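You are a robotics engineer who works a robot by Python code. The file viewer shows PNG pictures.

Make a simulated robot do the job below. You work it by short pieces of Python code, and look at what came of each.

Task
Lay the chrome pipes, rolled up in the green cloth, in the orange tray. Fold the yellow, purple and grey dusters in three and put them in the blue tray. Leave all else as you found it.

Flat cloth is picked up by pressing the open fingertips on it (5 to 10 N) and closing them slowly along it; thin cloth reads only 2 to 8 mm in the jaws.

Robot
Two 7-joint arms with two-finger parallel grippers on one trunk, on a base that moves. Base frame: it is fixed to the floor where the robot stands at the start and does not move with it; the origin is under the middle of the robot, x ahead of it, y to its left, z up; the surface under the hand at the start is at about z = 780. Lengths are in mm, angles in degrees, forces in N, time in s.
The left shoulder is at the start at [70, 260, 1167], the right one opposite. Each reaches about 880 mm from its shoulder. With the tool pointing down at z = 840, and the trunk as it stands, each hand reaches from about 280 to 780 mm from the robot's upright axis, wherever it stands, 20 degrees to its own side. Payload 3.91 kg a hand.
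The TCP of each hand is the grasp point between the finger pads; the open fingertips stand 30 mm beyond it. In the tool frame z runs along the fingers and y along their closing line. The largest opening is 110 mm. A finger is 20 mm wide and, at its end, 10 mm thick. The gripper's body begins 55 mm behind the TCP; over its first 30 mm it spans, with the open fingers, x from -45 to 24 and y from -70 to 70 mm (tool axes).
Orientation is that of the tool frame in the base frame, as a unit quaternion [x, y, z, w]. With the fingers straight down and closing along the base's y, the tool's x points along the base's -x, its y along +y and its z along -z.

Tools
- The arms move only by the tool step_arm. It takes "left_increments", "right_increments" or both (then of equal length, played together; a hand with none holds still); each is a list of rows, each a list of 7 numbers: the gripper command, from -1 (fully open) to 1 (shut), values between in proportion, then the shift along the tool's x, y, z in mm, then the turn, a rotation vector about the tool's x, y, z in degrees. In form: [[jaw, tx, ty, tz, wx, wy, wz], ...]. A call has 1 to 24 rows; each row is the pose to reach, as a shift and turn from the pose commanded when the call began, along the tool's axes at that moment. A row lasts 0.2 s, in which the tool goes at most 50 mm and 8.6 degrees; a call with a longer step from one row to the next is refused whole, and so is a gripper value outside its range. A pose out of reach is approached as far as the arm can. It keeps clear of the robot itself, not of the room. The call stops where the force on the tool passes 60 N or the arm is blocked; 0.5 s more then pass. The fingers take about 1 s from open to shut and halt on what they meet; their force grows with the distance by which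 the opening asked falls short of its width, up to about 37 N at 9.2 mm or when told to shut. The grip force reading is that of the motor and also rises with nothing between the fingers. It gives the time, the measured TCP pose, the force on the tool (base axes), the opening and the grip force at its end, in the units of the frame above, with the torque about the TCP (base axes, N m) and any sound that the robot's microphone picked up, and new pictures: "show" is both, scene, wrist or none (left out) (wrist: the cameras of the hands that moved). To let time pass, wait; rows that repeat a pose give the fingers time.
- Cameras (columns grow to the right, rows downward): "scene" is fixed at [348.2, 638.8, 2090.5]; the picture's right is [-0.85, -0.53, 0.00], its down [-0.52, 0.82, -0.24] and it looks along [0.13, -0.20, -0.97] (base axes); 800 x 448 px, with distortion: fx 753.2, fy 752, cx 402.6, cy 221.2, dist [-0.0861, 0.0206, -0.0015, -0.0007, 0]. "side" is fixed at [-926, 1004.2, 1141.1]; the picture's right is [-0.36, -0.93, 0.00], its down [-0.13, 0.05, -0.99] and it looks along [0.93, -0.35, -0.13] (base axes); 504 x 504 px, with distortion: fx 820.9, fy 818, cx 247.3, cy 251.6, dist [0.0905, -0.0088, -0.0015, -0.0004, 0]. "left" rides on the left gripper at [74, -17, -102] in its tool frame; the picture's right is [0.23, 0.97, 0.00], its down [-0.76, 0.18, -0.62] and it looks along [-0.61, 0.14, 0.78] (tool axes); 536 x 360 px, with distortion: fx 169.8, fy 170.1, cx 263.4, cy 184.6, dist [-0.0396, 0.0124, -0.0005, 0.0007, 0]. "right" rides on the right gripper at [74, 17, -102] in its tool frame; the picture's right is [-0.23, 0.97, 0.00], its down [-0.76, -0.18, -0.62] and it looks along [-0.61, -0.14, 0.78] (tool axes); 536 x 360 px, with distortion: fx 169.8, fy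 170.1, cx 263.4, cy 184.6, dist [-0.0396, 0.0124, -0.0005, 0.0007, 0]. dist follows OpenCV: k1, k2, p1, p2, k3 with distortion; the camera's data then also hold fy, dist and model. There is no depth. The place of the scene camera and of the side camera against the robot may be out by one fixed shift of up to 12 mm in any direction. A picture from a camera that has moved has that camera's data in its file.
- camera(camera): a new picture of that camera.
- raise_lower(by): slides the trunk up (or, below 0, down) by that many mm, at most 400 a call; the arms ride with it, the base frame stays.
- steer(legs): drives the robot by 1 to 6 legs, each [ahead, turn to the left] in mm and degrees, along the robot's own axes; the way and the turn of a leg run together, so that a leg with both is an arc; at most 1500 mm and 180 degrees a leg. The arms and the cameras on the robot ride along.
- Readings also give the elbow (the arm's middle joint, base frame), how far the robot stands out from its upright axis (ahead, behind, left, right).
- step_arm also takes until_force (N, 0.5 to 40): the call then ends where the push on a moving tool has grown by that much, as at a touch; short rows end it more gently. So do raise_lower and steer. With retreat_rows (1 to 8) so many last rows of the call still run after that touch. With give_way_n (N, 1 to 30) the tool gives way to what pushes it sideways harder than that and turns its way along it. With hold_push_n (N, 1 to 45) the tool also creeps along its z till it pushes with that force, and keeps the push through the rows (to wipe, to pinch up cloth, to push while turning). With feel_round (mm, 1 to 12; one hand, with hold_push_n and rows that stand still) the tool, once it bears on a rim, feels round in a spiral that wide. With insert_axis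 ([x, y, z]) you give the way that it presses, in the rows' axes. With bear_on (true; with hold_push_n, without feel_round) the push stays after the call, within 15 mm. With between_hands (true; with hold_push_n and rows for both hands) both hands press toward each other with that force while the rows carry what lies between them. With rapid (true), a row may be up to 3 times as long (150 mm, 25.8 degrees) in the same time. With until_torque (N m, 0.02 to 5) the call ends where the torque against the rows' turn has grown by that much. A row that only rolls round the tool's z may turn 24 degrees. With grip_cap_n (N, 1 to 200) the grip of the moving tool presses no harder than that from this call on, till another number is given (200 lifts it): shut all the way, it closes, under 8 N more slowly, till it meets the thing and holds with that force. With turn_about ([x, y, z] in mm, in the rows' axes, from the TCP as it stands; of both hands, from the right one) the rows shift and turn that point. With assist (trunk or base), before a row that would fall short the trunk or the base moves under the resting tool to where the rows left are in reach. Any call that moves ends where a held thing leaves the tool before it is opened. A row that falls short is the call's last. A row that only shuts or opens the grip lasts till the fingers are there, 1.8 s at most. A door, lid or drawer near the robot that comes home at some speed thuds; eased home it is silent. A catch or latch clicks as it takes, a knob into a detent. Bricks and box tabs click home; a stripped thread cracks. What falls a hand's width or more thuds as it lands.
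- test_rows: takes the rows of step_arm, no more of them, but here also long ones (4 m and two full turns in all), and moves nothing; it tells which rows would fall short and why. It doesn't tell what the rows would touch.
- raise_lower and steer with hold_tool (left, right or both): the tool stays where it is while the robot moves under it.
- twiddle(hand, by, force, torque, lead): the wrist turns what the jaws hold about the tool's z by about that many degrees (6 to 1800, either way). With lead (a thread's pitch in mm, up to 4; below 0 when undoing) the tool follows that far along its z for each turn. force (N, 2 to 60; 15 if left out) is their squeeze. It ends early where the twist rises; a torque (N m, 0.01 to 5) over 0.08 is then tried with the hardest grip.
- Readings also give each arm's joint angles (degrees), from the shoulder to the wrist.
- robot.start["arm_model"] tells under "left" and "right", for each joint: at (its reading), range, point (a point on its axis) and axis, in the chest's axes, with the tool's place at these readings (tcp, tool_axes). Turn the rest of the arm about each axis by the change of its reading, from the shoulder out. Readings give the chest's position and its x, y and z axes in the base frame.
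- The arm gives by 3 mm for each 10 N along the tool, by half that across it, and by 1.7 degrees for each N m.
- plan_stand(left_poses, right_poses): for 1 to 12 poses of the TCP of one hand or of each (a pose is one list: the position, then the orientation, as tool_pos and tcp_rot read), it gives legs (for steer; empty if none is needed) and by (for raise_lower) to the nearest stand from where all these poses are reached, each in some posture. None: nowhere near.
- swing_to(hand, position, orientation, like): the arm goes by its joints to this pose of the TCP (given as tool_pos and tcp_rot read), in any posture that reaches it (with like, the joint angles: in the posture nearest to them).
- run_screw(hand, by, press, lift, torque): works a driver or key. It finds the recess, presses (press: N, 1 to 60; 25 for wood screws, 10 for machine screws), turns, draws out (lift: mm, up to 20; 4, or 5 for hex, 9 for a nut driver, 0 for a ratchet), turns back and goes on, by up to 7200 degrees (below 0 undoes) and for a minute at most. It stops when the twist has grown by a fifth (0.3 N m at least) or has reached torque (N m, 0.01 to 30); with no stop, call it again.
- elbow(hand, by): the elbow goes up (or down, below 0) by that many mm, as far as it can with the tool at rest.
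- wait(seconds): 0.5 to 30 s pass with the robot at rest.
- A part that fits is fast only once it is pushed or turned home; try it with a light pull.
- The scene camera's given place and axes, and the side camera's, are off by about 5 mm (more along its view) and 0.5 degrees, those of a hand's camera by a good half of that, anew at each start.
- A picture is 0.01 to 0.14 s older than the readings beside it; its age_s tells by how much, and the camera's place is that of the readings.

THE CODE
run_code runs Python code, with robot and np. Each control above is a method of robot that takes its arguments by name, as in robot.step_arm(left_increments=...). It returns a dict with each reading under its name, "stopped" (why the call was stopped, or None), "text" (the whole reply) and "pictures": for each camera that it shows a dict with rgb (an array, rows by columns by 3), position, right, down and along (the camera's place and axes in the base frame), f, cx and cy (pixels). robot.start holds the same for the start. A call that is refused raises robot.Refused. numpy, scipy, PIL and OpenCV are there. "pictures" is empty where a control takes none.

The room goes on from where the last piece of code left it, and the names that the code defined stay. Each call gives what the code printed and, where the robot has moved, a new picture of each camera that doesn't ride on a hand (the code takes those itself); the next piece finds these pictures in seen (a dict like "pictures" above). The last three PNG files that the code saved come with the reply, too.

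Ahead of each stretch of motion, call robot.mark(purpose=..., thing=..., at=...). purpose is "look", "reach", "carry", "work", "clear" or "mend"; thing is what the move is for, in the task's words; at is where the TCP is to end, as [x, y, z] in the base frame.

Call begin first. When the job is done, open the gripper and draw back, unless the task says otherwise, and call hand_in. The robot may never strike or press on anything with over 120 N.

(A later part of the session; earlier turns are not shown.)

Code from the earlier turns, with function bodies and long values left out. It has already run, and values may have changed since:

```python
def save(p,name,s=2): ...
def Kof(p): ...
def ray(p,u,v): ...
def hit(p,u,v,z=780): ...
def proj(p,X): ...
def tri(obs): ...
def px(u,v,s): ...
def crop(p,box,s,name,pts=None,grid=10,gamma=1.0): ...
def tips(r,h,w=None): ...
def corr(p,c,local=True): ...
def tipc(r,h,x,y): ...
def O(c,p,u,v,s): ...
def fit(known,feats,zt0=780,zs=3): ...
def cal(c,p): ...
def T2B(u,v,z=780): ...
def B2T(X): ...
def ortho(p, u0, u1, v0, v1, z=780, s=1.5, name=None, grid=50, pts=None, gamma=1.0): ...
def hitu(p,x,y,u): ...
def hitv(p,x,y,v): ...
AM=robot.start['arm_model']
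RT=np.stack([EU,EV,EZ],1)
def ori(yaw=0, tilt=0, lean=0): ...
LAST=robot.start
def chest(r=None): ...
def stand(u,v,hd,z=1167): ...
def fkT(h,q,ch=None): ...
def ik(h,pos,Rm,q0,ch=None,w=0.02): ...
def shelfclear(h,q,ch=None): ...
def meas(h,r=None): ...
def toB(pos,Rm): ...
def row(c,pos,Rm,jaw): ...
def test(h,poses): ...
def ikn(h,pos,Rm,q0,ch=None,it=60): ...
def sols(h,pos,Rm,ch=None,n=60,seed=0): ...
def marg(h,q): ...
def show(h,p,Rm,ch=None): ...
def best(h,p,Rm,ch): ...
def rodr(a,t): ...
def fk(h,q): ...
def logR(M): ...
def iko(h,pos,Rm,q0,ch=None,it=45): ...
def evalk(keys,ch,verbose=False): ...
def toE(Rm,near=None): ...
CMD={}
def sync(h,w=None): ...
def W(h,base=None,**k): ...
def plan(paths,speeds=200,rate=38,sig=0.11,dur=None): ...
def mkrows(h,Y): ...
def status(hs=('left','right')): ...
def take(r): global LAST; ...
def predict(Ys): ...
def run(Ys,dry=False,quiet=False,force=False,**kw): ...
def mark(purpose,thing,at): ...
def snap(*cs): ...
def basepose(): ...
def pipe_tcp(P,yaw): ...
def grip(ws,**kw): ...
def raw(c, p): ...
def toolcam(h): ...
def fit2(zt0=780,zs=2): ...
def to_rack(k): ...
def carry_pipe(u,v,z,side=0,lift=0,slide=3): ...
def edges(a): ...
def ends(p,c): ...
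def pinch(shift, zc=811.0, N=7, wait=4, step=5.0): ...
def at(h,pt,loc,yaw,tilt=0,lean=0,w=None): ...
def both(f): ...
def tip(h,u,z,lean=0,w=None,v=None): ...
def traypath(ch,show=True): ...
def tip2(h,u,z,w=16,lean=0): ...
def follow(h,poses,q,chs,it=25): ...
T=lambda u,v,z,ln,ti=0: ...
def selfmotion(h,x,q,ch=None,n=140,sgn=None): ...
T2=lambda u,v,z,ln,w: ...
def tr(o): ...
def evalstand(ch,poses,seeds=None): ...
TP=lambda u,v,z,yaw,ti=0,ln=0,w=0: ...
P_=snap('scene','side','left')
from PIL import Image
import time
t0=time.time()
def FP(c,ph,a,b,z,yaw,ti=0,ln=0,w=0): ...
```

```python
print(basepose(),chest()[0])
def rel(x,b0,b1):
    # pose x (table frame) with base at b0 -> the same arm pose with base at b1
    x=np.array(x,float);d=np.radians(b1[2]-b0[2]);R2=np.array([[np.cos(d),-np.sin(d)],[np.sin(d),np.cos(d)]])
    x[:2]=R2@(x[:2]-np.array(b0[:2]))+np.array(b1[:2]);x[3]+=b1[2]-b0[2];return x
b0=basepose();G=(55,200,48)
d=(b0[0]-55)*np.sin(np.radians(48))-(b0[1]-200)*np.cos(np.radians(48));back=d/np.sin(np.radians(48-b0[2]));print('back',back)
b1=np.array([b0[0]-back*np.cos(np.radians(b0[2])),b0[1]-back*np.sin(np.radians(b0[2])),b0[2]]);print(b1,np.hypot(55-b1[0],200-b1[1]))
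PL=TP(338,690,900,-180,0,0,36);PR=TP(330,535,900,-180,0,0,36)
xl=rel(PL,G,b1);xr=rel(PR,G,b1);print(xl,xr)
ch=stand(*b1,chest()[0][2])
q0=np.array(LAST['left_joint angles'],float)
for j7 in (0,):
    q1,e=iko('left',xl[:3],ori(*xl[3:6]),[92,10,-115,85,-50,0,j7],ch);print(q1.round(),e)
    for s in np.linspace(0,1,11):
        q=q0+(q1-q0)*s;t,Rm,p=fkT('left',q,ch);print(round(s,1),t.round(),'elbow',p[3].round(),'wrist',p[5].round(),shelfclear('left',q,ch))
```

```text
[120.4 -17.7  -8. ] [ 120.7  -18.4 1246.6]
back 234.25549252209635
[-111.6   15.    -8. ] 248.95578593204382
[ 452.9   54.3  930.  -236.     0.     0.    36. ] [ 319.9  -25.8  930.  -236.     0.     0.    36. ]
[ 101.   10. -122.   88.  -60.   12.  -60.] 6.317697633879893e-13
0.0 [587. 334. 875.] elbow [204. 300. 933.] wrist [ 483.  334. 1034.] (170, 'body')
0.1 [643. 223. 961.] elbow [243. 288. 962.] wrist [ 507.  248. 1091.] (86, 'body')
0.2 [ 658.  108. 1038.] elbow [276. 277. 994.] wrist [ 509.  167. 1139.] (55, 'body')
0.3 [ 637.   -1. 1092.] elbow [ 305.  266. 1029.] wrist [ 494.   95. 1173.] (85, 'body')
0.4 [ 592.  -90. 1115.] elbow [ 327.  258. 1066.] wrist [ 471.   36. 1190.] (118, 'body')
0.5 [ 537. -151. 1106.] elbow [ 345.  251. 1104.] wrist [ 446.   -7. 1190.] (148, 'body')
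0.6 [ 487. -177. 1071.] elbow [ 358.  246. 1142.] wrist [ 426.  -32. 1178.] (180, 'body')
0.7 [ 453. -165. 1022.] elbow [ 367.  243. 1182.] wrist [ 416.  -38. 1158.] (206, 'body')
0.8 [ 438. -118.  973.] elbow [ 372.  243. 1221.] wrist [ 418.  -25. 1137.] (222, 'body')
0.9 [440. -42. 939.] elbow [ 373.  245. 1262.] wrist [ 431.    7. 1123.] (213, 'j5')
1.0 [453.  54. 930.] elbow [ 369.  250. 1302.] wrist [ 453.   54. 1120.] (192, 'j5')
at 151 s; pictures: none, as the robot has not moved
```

```python
xc=rel(CMD['left'],b0,b1);print(xc.round())
Q=selfmotion('left',xc,q0,ch)
for q in Q[::8]:
    t,Rm,p=fkT('left',q,ch);print(q.round(),marg('left',q),p[3].round(),shelfclear('left',q,ch))
# what rows alone would lead to
ps=[xc+(xl-xc)*s for s in np.linspace(0,1,12)]
for o in follow('left',ps,q0,[ch]*12): print(o)
```

```text
[586. 337. 875. -90.   0.  34.  50.]
[ 28.   8.  23.  86. -39. -81. -67.] 31 [202. 301. 932.] (171, 'body')
[ 28.   6.  23.  88. -25. -82. -81.] 29 [198. 283. 928.] (171, 'body')
[ 28.   3.  23.  89. -11. -83. -95.] 26 [197. 269. 926.] (171, 'body')
[  28.    2.   21.   89.    4.  -83. -108.] 25 [199. 257. 927.] (171, 'body')
[  29.    0.   20.   88.   18.  -82. -122.] 23 [204. 246. 931.] (171, 'body')
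[  31.   -1.   20.   87.   32.  -81. -136.] 22 [212. 234. 938.] (171, 'body')
[  34.   -3.   22.   86.   45.  -80. -150.] 20 [225. 219. 949.] (171, 'body')
[  38.   -6.   26.   84.   57.  -77. -165.] 7 [240. 201. 965.] (171, 'body')
[  43.  -10.   34.   82.   64.  -71. -179.] -7 [258. 178. 987.] (171, 'body')
[  49.  -14.   45.   81.   66.  -65. -192.] -20 [ 276.  155. 1016.] (171, 'body')
[  55.  -17.   58.   82.   66.  -57. -203.] -31 [ 293.  136. 1050.] (171, 'body')
[  63.  -19.   72.   82.   63.  -50. -212.] -40 [ 310.  124. 1088.] (171, 'body')
[  71.  -19.   86.   83.   59.  -43. -221.] -49 [ 325.  121. 1127.] (170, 'fore')
[  79.  -18.  101.   84.   53.  -37. -229.] -57 [ 339.  127. 1168.] (171, 'body')
[  86.  -15.  114.   85.   47.  -32. -238.] -66 [ 351.  142. 1208.] (171, 'body')
[  93.  -10.  128.   86.   40.  -27. -246.] -74 [ 361.  166. 1245.] (171, 'body')
[  98.   -4.  141.   87.   31.  -23. -255.] -83 [ 367.  200. 1277.] (171, 'body')
[ 103.    3.  154.   88.   22.  -20. -264.] -92 [ 369.  242. 1302.] (171, 'body')
(32, 171, 933, [28, 9, 22, 86, -42, -80, -63])
(22, 172, 942, [33, -1, 37, 87, -47, -90, -85])
(16, 174, 956, [37, -7, 44, 88, -43, -98, -106])
(9, 169, 964, [38, -10, 44, 89, -36, -106, -124])
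(4, 159, 966, [38, -11, 39, 89, -27, -111, -139])
(-1, 151, 966, [38, -12, 33, 89, -22, -116, -151])
(-5, 146, 968, [38, -12, 29, 88, -22, -120, -160])
(-9, 145, 970, [38, -14, 25, 88, -24, -124, -167])
(-12, 149, 973, [37, -16, 22, 88, -29, -127, -172])
(-14, 159, 976, [37, -19, 20, 89, -35, -129, -178])
(-17, 173, 981, [37, -22, 19, 89, -42, -132, -183])
(-19, 192, 987, [36, -26, 19, 90, -51, -134, -188])
at 151 s; pictures: none, as the robot has not moved
```

```python
def selfm2(h,x,q,ch,sg,n=160):
    c,Rc=ch;pl=Rc.T@(x[:3]-c);Rl=Rc.T@ori(*x[3:6]);q=np.array(q,float);prev=None;out=[]
    for i in range(n):
        for k in range(4):
            t,Rq,pts,ax=fk(h,q);e=np.r_[pl-t,200*logR(Rl@Rq.T)];J=np.vstack([np.cross(ax,t-pts).T,200*ax.T]);q=q+np.degrees(np.linalg.pinv(J)@e)
        nn=np.linalg.svd(J)[2][-1]
        if prev is None:
            if nn[1]*sg<0: nn=-nn
        elif nn@prev<0: nn=-nn
        prev=nn;out.append(q.copy());q=q+2.5*nn
    return np.array(out)
for q in selfm2('left',xc,q0,ch,1)[::8]:
    t,Rm,p=fkT('left',q,ch);print(q.round(),marg('left',q),p[3].round(),shelfclear('left',q,ch))
```

```text
[ 28.   8.  23.  86. -39. -81. -67.] 31 [202. 301. 932.] (171, 'body')
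[ 29.  12.  20.  85. -51. -78. -52.] 33 [207. 324. 939.] (171, 'body')
[ 30.  18.  14.  83. -61. -74. -37.] 23 [213. 354. 951.] (171, 'body')
[ 31.  24.   5.  82. -66. -68. -23.] 18 [218. 390. 968.] (171, 'body')
[ 33.  31.  -7.  81. -66. -61. -11.] 18 [224. 425. 992.] (171, 'body')
[ 37.  38. -21.  82. -65. -54.  -2.] 19 [ 231.  455. 1022.] (171, 'body')
[ 43.  44. -36.  83. -61. -47.   7.] 23 [ 240.  478. 1054.] (171, 'body')
[ 50.  48. -51.  84. -57. -41.  14.] 27 [ 249.  493. 1086.] (171, 'body')
[ 58.  50. -66.  84. -53. -37.  21.] 31 [ 260.  501. 1118.] (171, 'body')
[ 67.  51. -82.  85. -48. -32.  27.] 36 [ 271.  503. 1149.] (171, 'body')
[ 76.  51. -97.  86. -43. -29.  33.] 41 [ 282.  500. 1179.] (171, 'body')
[  84.   49. -113.   87.  -37.  -25.   39.] 34 [ 295.  491. 1209.] (171, 'body')
[  92.   46. -128.   87.  -31.  -22.   46.] 19 [ 308.  476. 1239.] (171, 'body')
[  99.   41. -143.   88.  -23.  -20.   53.] 4 [ 322.  452. 1268.] (171, 'body')
[ 103.   34. -157.   89.  -15.  -18.   61.] -10 [ 336.  420. 1293.] (171, 'body')
[ 106.   27. -170.   89.   -6.  -17.   70.] -23 [ 349.  379. 1311.] (171, 'body')
[ 107.   18. -183.   89.    4.  -17.   79.] -36 [ 360.  333. 1319.] (171, 'body')
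[ 105.   10. -195.   89.   13.  -18.   88.] -48 [ 366.  285. 1316.] (171, 'body')
[ 102.    2. -207.   88.   23.  -20.   97.] -60 [ 369.  239. 1301.] (171, 'body')
[  98.   -5. -220.   87.   32.  -23.  106.] -73 [ 367.  197. 1275.] (171, 'body')
at 151 s; pictures: none, as the robot has not moved
```

```python
mark('clear','orange tray',xc)
r=robot.steer(legs=[[-234,0]]);take(r);print(r['stopped'],basepose());sync('left');sync('right')
mark('reach','yellow duster',CMD['left'])
r=robot.elbow(hand='left',by=270);take(r);print(r['stopped'],r['text'][:300]);sync('left');sync('right');status()
```

```text
None [-111.3   13.8   -7.9]
None t: 156.0
left_tool_pos: [487.1, 466.5, 875.3]
left_tcp_rot: [0.591, 0.754, 0.227, 0.176]
left_contact_force: [-0.3, 0.0, 0.1]
left_wrist_torque: [-0.01, -0.02, -0.01]
left_grip_width: 50.4
left_grip_force: 0.1
left_joint angles: [64.1, 50.6, -76.0, 84.1, -50.6, -33.4, 25.0]
left_elbow: [138.0, 549.0
left at [585.  335.7 875.3] [-90.2  -0.2  33.4] w 50.4 gf 0.1 F [-0.3  0.1  0.1] q [64, 51, -76, 84, -51, -33, 25] shelf (170, 'body')
right at [ 307.3 -320.4 1010.2] [-270.3   -0.3    0.2] w 30.7 gf 0.1 F [-0.2  0.1 -0.1] q [111, 39, -116, 119, -72, 8, 70] shelf (309, 'body')
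at 156 s; pictures: scene, side
```

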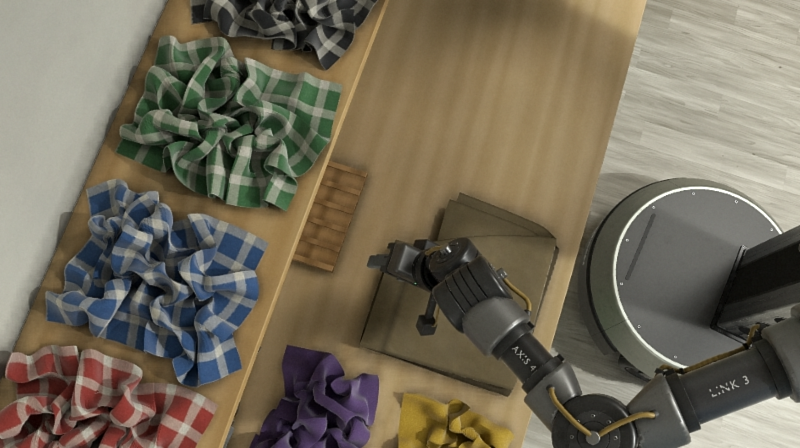

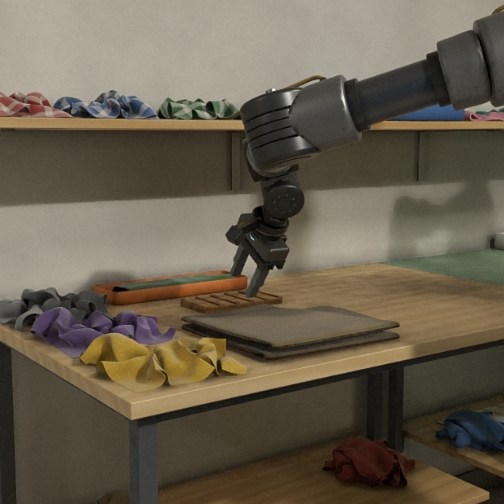

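```python
b1=basepose();G=(55,200,48)
PL=TP(338,692,900,-180,0,0,36);PR=TP(330,532,900,-180,0,0,36)
xl=rel(PL,G,b1);xr=rel(PR,G,b1)
Ys=plan({'left':[xl],'right':[xr]},200,rate=40)
run(Ys,dry=True)
hd=np.degrees(np.arctan2(G[1]-b1[1],G[0]-b1[0]));dist=np.hypot(G[1]-b1[1],G[0]-b1[0]);print(hd,dist)
```

```text
predict left 21 rows; shelf (140, 'j5') (144, 'j5') margin 24 end q [ 101.   10. -122.   87.  -60.   12.  -61.]
 predict right 21 rows; shelf (309, 'body') (309, 'body') margin 16 end q [ 102.   -7. -117.  100.  -60.    6.   64.]
  every row is in reach
48.26578353191817 249.6103778881417
at 156 s; pictures: scene, side
```

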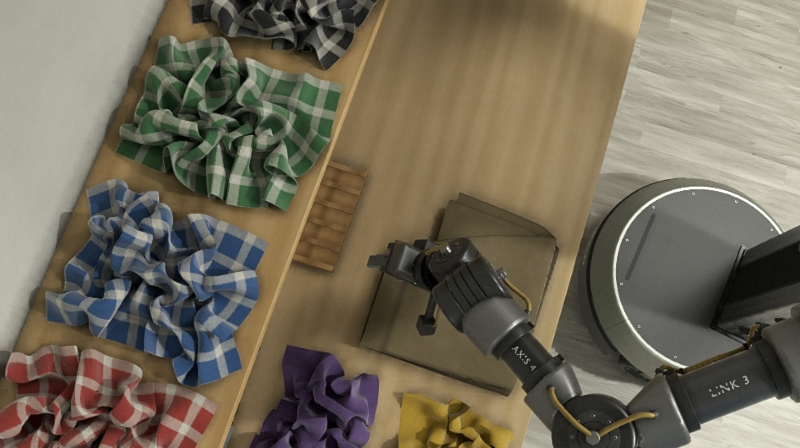

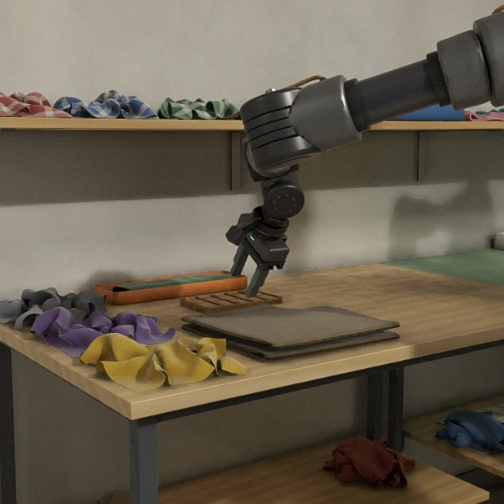

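```python
mark('reach','yellow duster',PL)
run(Ys,grip_cap_n=200)
r=robot.steer(legs=[[0,float(hd-b1[2])],[float(dist),0]]);take(r);print(r['stopped'],basepose());sync('left');sync('right');status()
Y1=snap('left','right','side','scene')
save(Y1[0],'a.png');save(Y1[1],'b.png')
```

```text
left at [455.3  54.5 930.8] [-235.9   -0.     0. ] w 35.6 gf 0.1 F [ 0.1  0.2 -0.1] q [95, 12, -111, 85, -70, 7, -65] shelf (189, 'j5')
right at [317.8 -28.  930.1] [-236.2   -0.3   -0.2] w 36.9 gf 0.0 F [ 0.   0.  -0.1] q [98, -5, -112, 100, -67, 4, 62] shelf (328, 'j5')
None [ 56.2 206.5  47.7]
left at [345.5 697.4 929.5] [-180.1    0.     0.2] w 35.6 gf 0.0 F [-0.1  0.1  0. ] q [95, 12, -111, 84, -70, 7, -65] shelf (299, 'j5')
right at [335.9 537.6 929.4] [-180.     0.     0.3] w 36.9 gf 0.0 F [-0.1 -0.1 -0.1] q [98, -5, -112, 99, -67, 4, 62] shelf (149, 'upper')
at 165 s; pictures: scene, side, a.png, b.png
```

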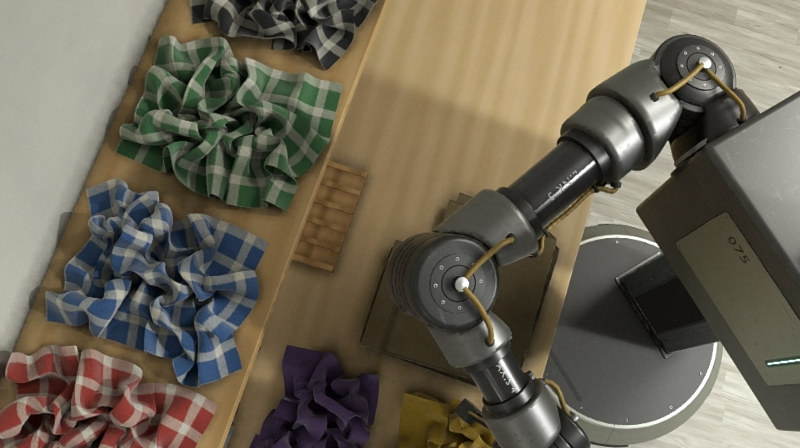

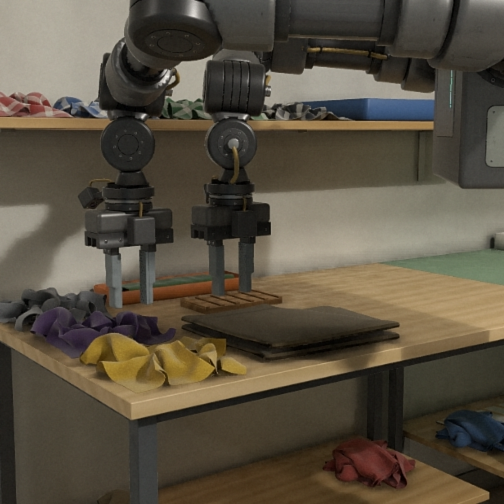

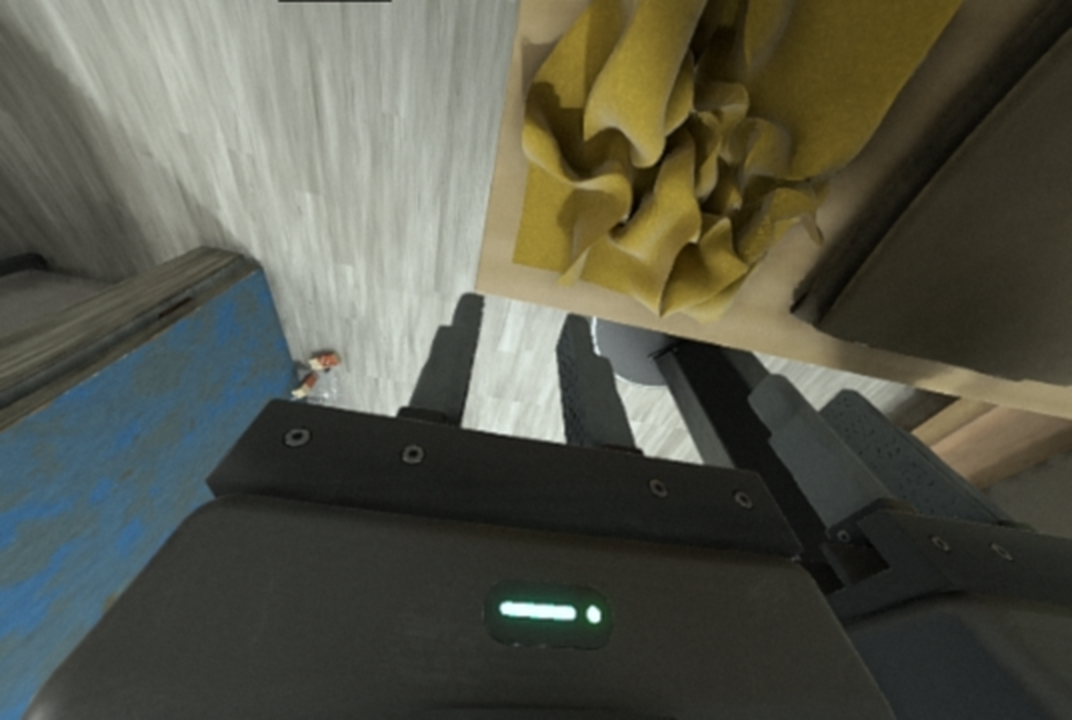

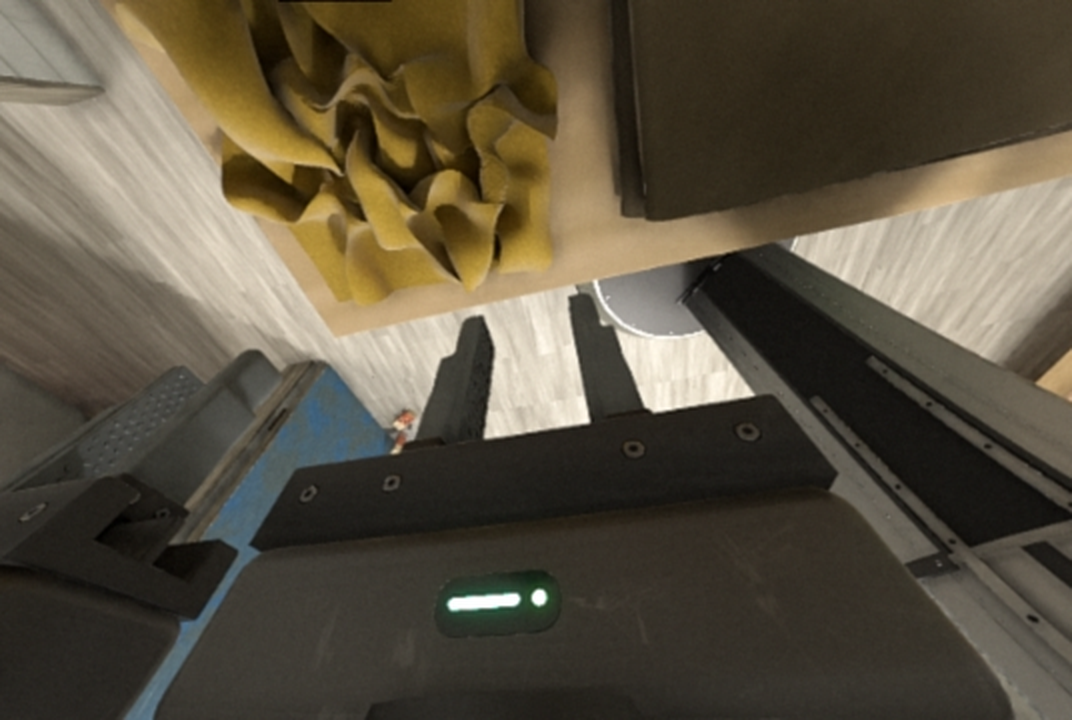

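```python
l,rr,sd,sc=Y1
print('blue corner',tr([(l,*px(258,262,2)),(rr,*px(322,362,2))]))
print('floor thing',tr([(l,*px(322,360,2)),(rr,*px(404,418,2))]), B2T(hit(l,*px(322,360,2),0)).round())
print('blue foot',B2T(hit(l,*px(305,400,2),0)).round())
print('table corner',tr([(l,*px(475,292,2)),(rr,*px(334,336,2))]))
ortho(l,280,520,480,740,781,3.5,'a.png',grid=20,gamma=.8)
ortho(rr,280,520,480,740,781,3.5,'b.png',grid=20,gamma=.8)
crop(sd,(60,310,270,410),6,'c.png',gamma=.8)
```

```text
blue corner (array([-119., 1400.,   73.]), [3.3, 3.3])
floor thing (array([-559., 1329.,  -41.]), [0.1, 0.1]) [-521. 1305.    0.]
blue foot [-766. 1409.    0.]
table corner (array([296., 725., 783.]), [0.6, 0.6])
at 165 s; pictures: a.png, b.png, c.png
```

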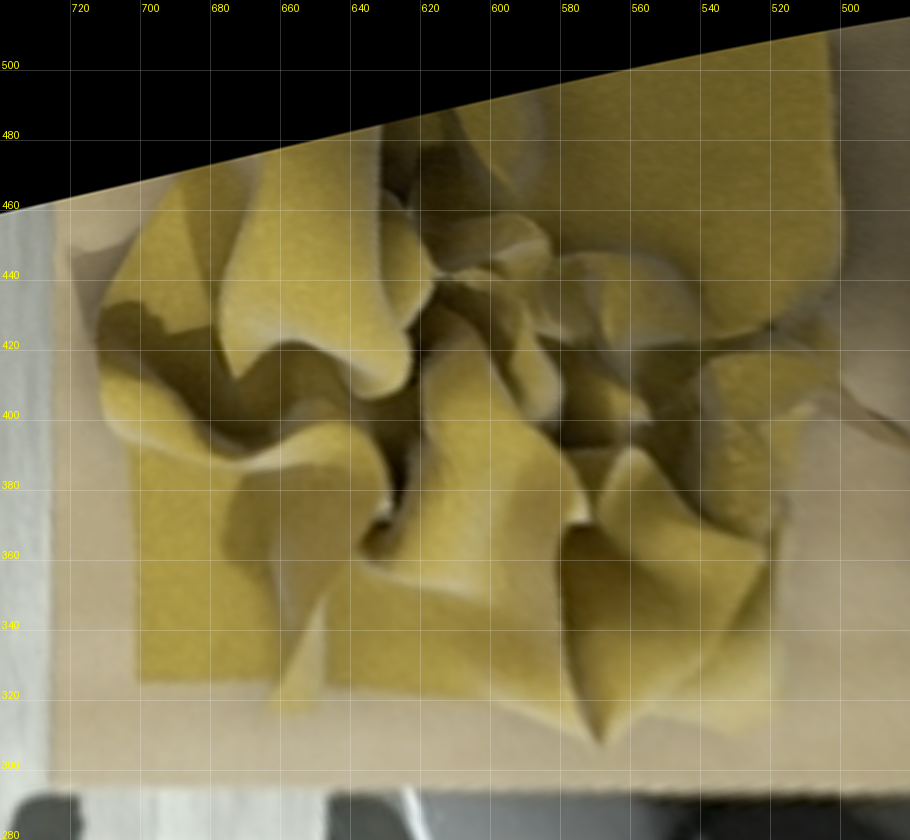

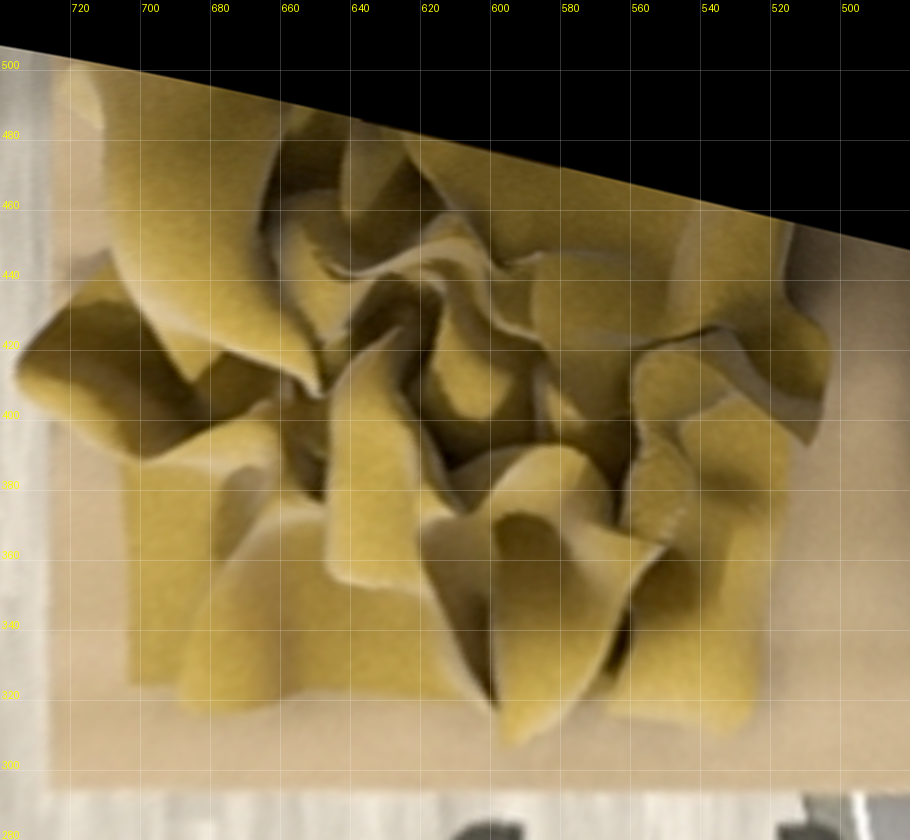

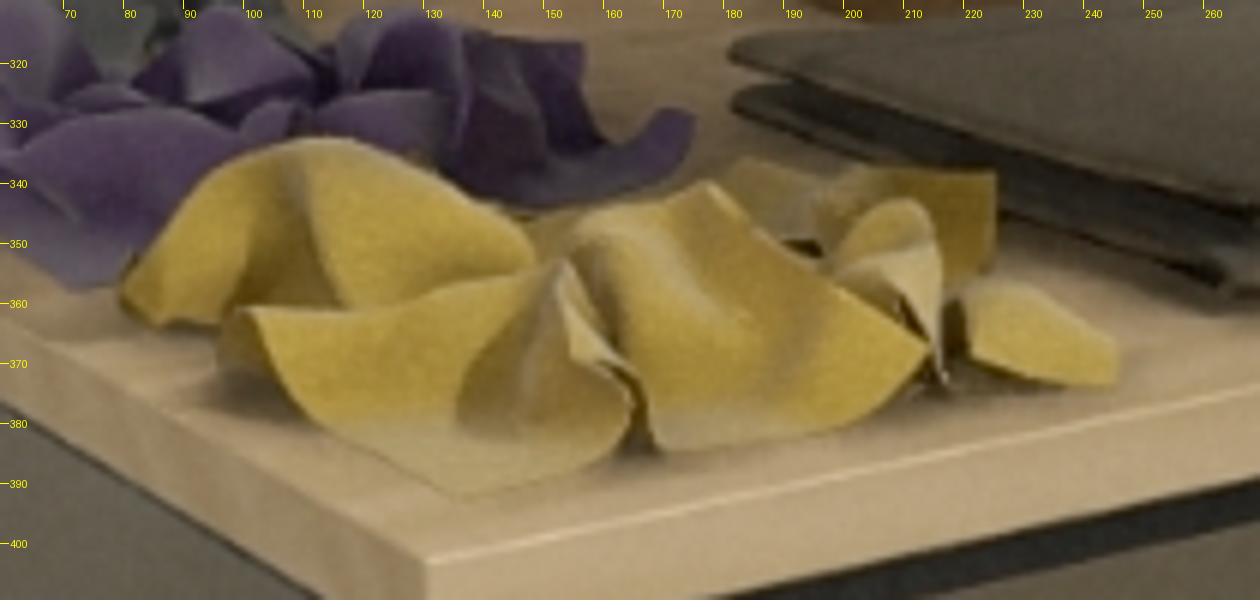

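```python
p,Rm=meas('left')
for x,y in ((275,400),(758,473),(207,482),(802,552)):
    o,d=ray(l,*px(x,y,2));o=Rm.T@(RT.T@o-p);d=Rm.T@(RT.T@d);print((o+d*(24-o[0])/d[0]).round())
print(B2T(l['position']).round(),B2T(rr['position']).round())
print('NL',tr([(l,*px(513,262,2)),(rr,*px(338,300,2)),(sd,135.5,392)]))
print('NR',tr([(rr,*px(548,268,2)),(sd,245.5,373.5)]))
TL=np.array([336,682.5,816,-180,0,0,29.]);TR=np.array([323,546,816,-180,0,0,28.])
Ys=plan({'left':[W('left',TL,dv=9,z=850),W('left',TL,dv=8,z=828),TL],'right':[W('right',TR,dv=-7,z=850),W('right',TR,dv=-6,z=828),TR]},[150,90,40])
run(Ys,dry=True)
```

```text
[ 24. -51. -58.]
[ 24.  53. -57.]
[ 24. -51. -75.]
[ 24.  53. -75.]
[ 423.  712. 1032.] [ 414.  522. 1034.]
NL (array([326., 701., 782.]), [1.1, 0.5, 0.8])
NR (array([312., 529., 781.]), [0.1, 0.1])
 predict left 8 rows; shelf (300, 'j5') (300, 'j5') margin 23 end q [  85.    9. -119.   79.  -60.    1.  -67.]
 predict right 8 rows; shelf (147, 'upper') (151, 'upper') margin 14 end q [  83.   -9. -117.   86.  -63.   -5.   53.]
  every row is in reach
at 165 s; pictures: scene, side
```

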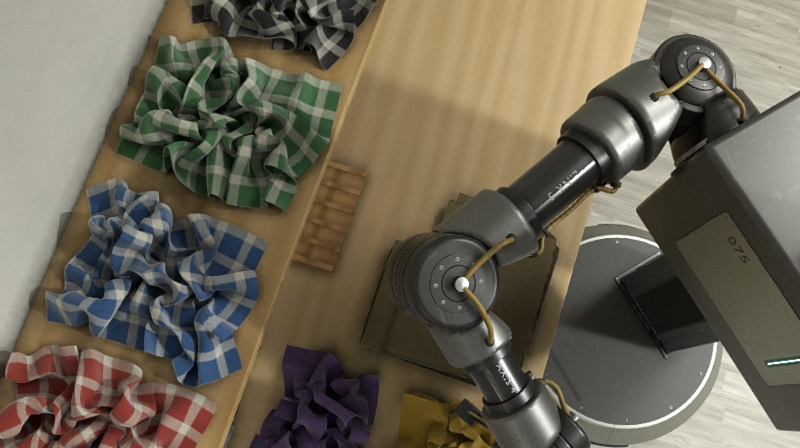

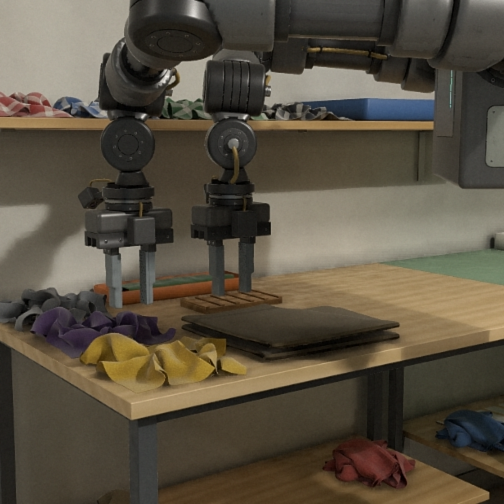

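```python
TR[1]=546.5;TL[1]=682
Ys=plan({'left':[W('left',TL,dv=9,z=850),W('left',TL,dv=8,z=828),TL],'right':[W('right',TR,dv=-7,z=850),W('right',TR,dv=-6,z=828),TR]},[150,90,40])
mark('reach','yellow duster',TL)
run(Ys)
Y2=snap('left','right','side')
crop(Y2[0],(180,70,380,210),6,'a.png',gamma=.8);crop(Y2[1],(160,70,360,210),6,'b.png',gamma=.8);crop(Y2[2],(60,310,270,410),6,'c.png',gamma=.8)
```

```text
left at [335.7 681.6 816.6] [-180.1    0.     0.1] w 30.7 gf 0.1 F [0.1 0.2 0.1] q [83, 10, -116, 78, -63, -1, -68] shelf (312, 'j5')
right at [321.9 545.8 816.2] [-180.    -0.2   -0.1] w 27.3 gf 0.1 F [-0.1 -0.2  0. ] q [84, -10, -120, 86, -61, -4, 54] shelf (161, 'upper')
at 168 s; pictures: scene, side, a.png, b.png, c.png
```

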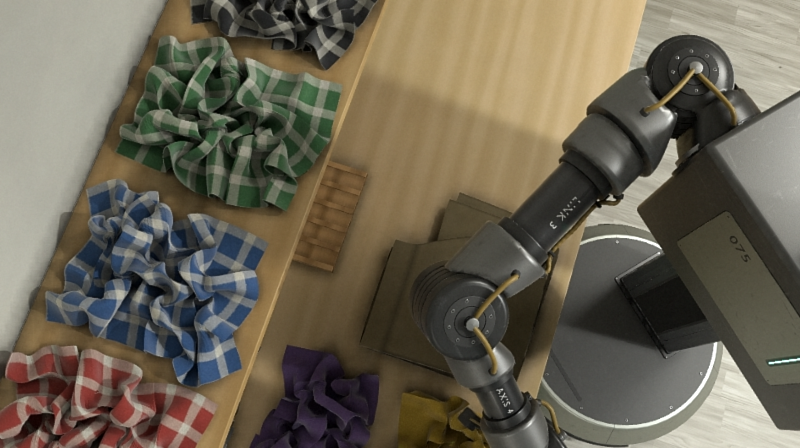

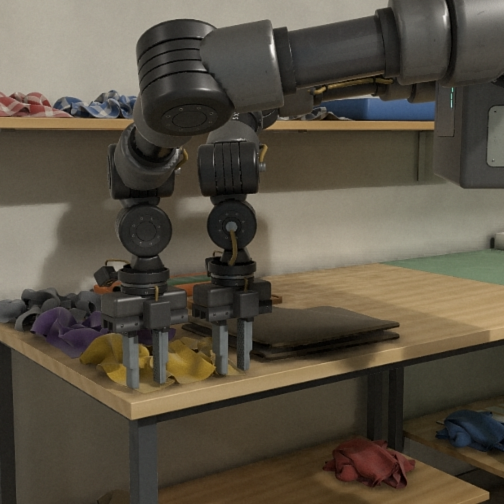

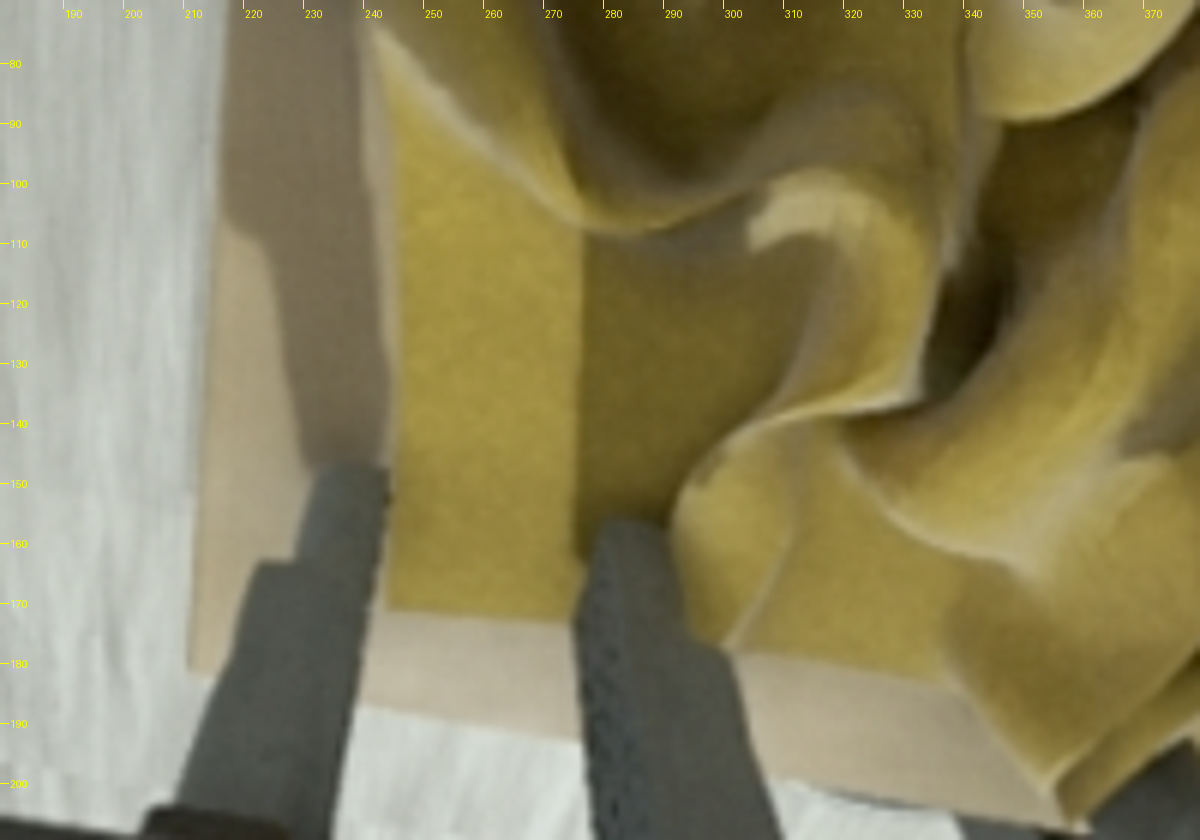

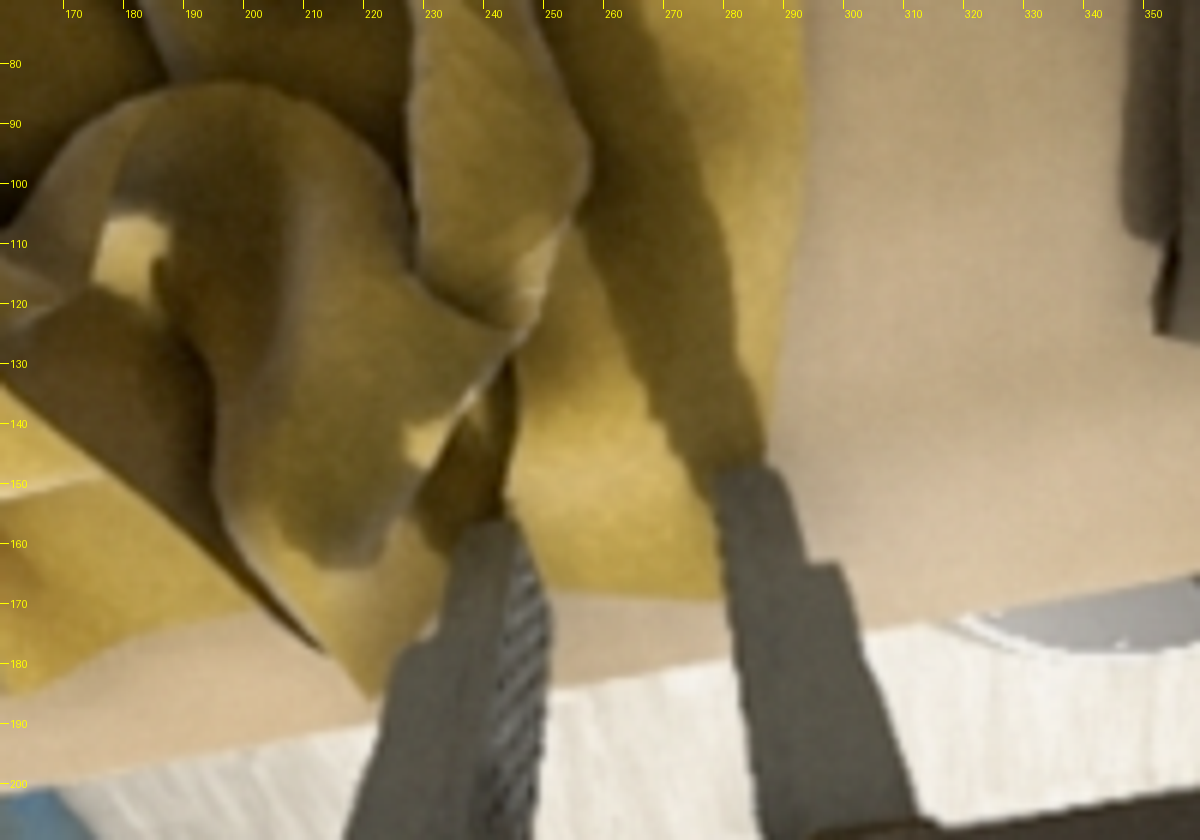

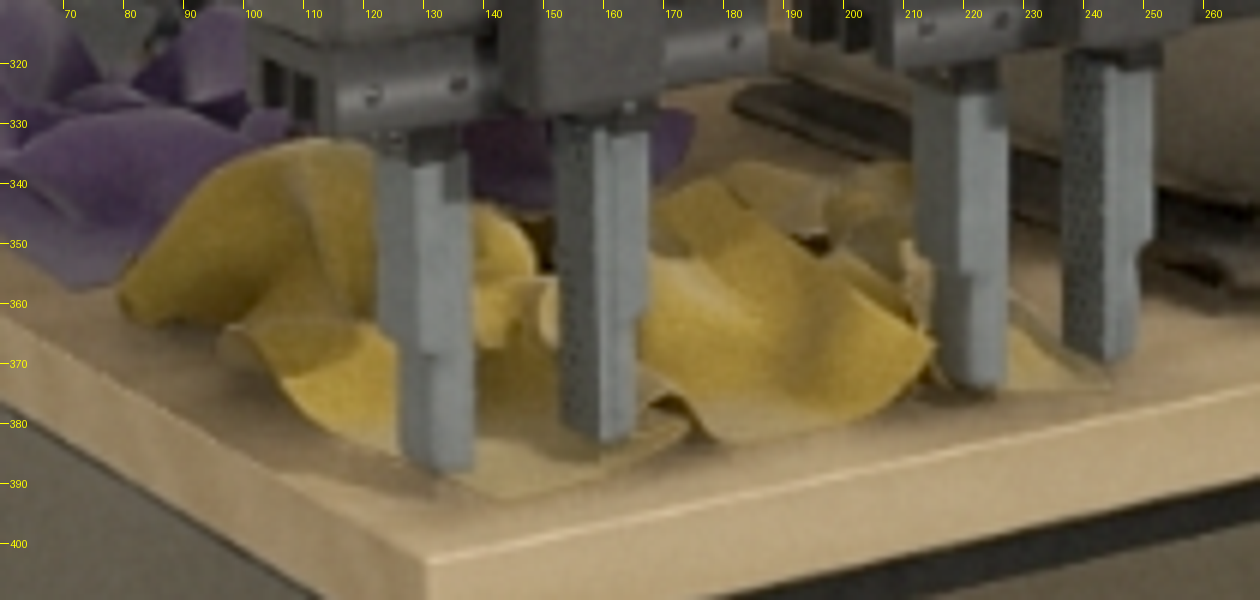

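```python
l,rr,sd=Y2
print('NL',B2T(hit(l,243.5,171,781)).round(1),'edge',B2T(hit(l,245,150,781)).round(1),B2T(hit(l,275,173,781)).round(1))
print('R',B2T(hit(rr,280,169.5,781)).round(1),B2T(hit(rr,251,168,783)).round(1),B2T(hit(rr,287.5,145,785)).round(1),B2T(hit(rr,293,100,785)).round(1))
for h,p in (('left',l),('right',rr)):
    t,Rm=meas(h);w=LAST[h+'_grip_width']
    print(h,[proj(p,RT@(t+Rm@np.array([10,s*w/2,30]))).round(1) for s in (-1,1)])
```

```text
NL [317.  693.7 781. ] edge [340. 696. 781.] [321.7 662.8 781. ]
R [306.5 535.7 781. ] [315.9 562.5 783. ] [332.5 524.9 785. ] [367.1 515.6 785. ]
left [array([[244.5, 146.9]]), array([[279. , 154.2]])]
right [array([[249. , 154.4]]), array([[279.4, 147.9]])]
at 168 s; pictures: none, as the robot has not moved
```

```python
Ys=plan({'left':[W('left',u=330,v=675.8,z=814,w=26)],'right':[W('right',u=320,z=814)]},40,sig=0.05)
run(Ys,quiet=True)
pinch({'left':(0,0),'right':(0,0)},wait=3,step=4)
Y3=snap('left','right','side')
crop(Y3[0],(180,70,380,210),6,'a.png',gamma=.8);crop(Y3[1],(160,70,360,210),6,'b.png',gamma=.8);crop(Y3[2],(60,310,270,410),6,'c.png',gamma=.8)
```

```text
left at [329.4 673.5 811.8] [-180.1   -0.4   -0.1] w 0.0 gf 29.0 F [-0.  -1.   7.3] q [83, 11, -115, 80, -62, -3, -67] shelf (320, 'j5')
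right at [318.3 545.6 812.1] [-180.1   -0.3   -0.5] w 0.0 gf 28.8 F [-0.   1.6  7. ] q [84, -10, -120, 86, -61, -5, 54] shelf (163, 'upper')
at 173 s; pictures: scene, side, a.png, b.png, c.png
```

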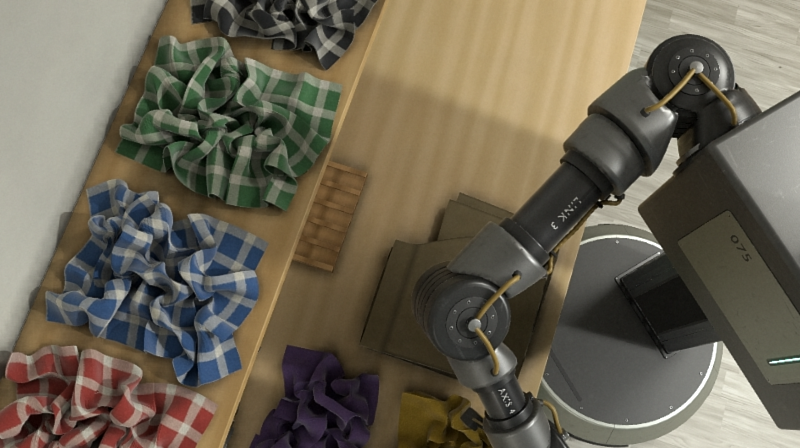

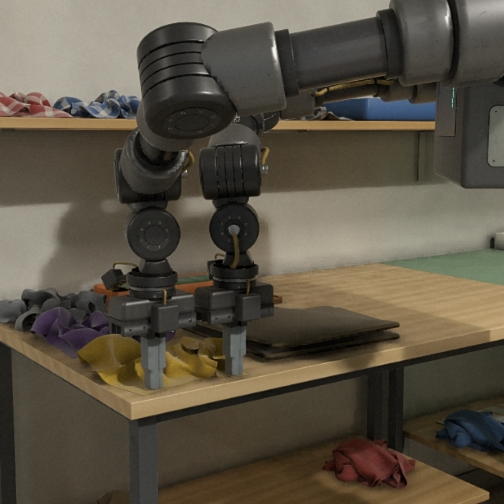

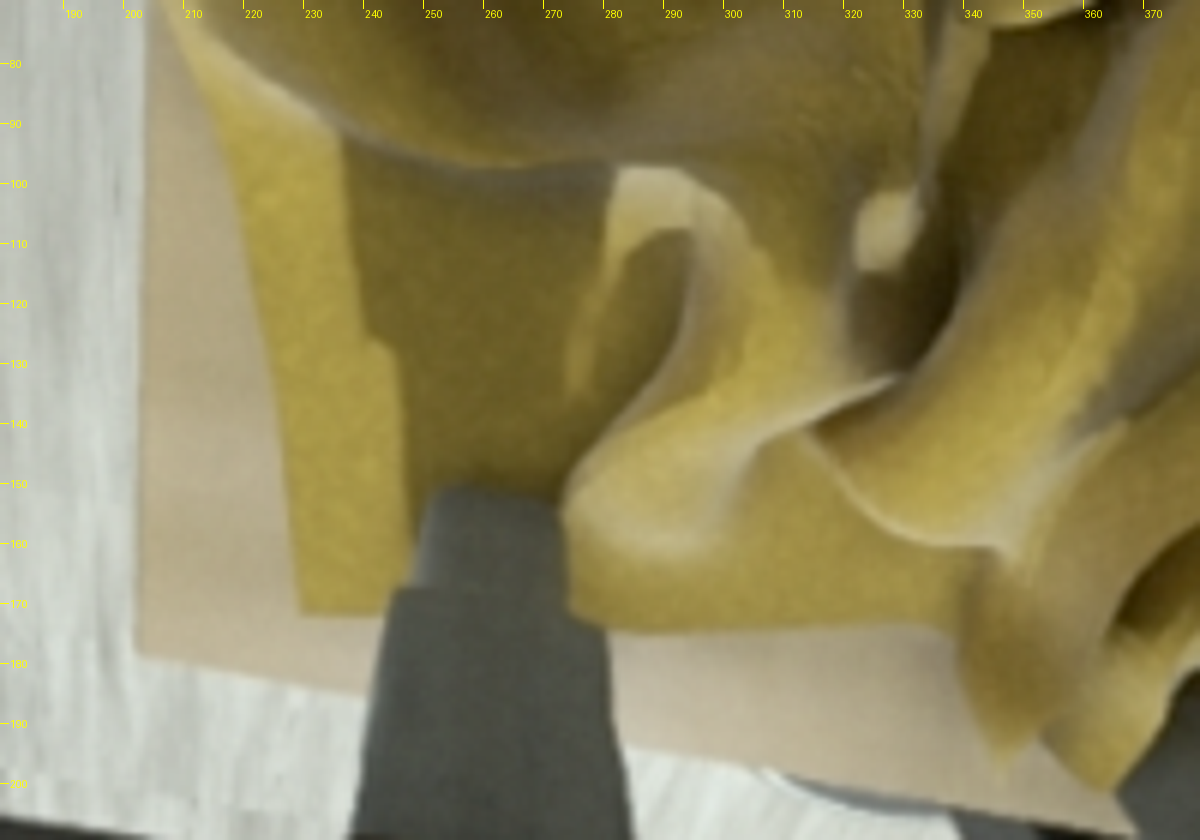

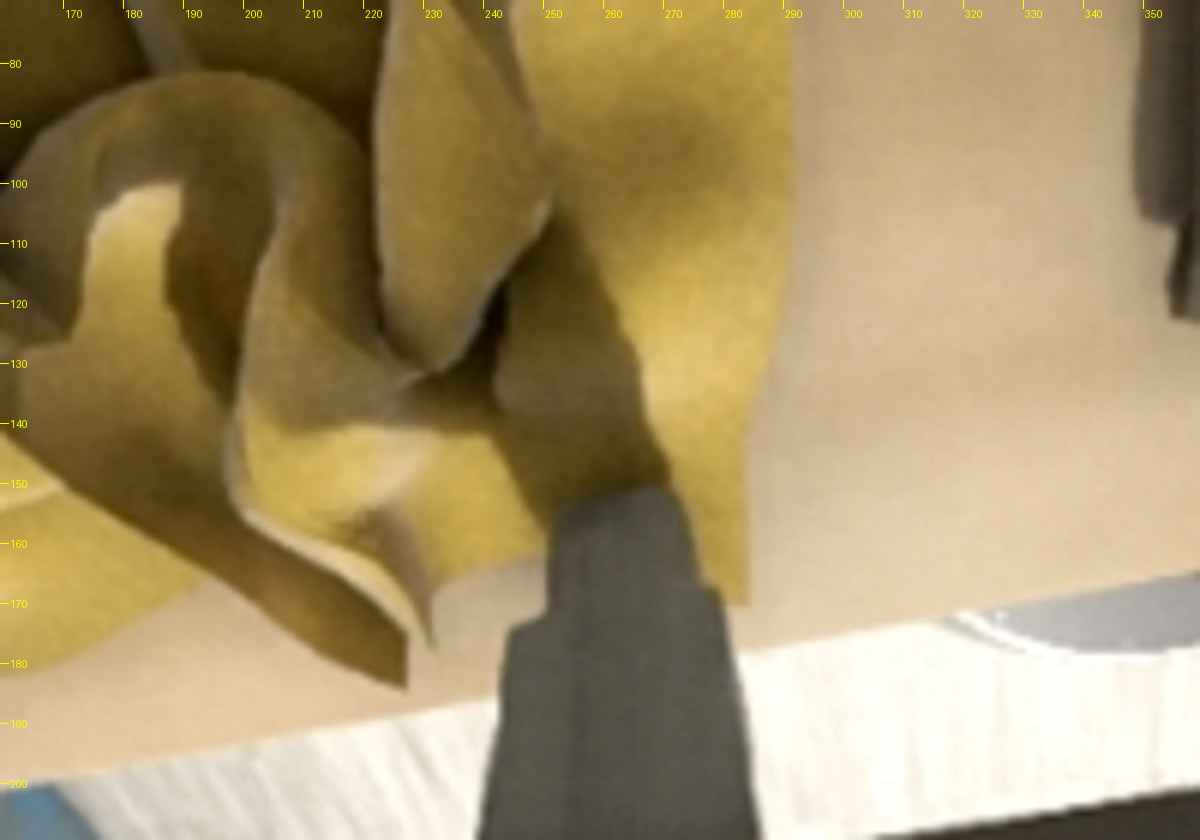

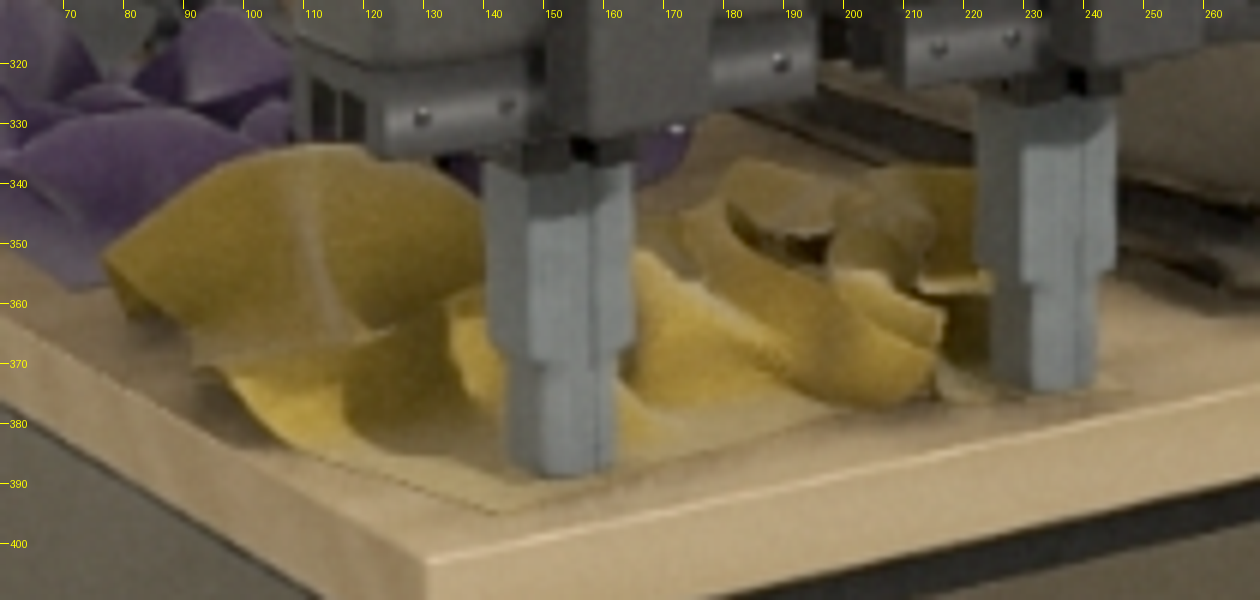

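```python
l,rr,sd=Y3
ortho(l,285,400,590,730,782,6,'a.png',grid=10,gamma=.7)
ortho(rr,285,400,500,640,782,6,'b.png',grid=10,gamma=.7)
print(B2T(hit(l,229.5,171.5,781.5)).round(1),B2T(hit(rr,284,170,781.5)).round(1))
```

```text
[311.  698.7 781.5] [304.4 531.7 781.5]
at 173 s; pictures: a.png, b.png
```

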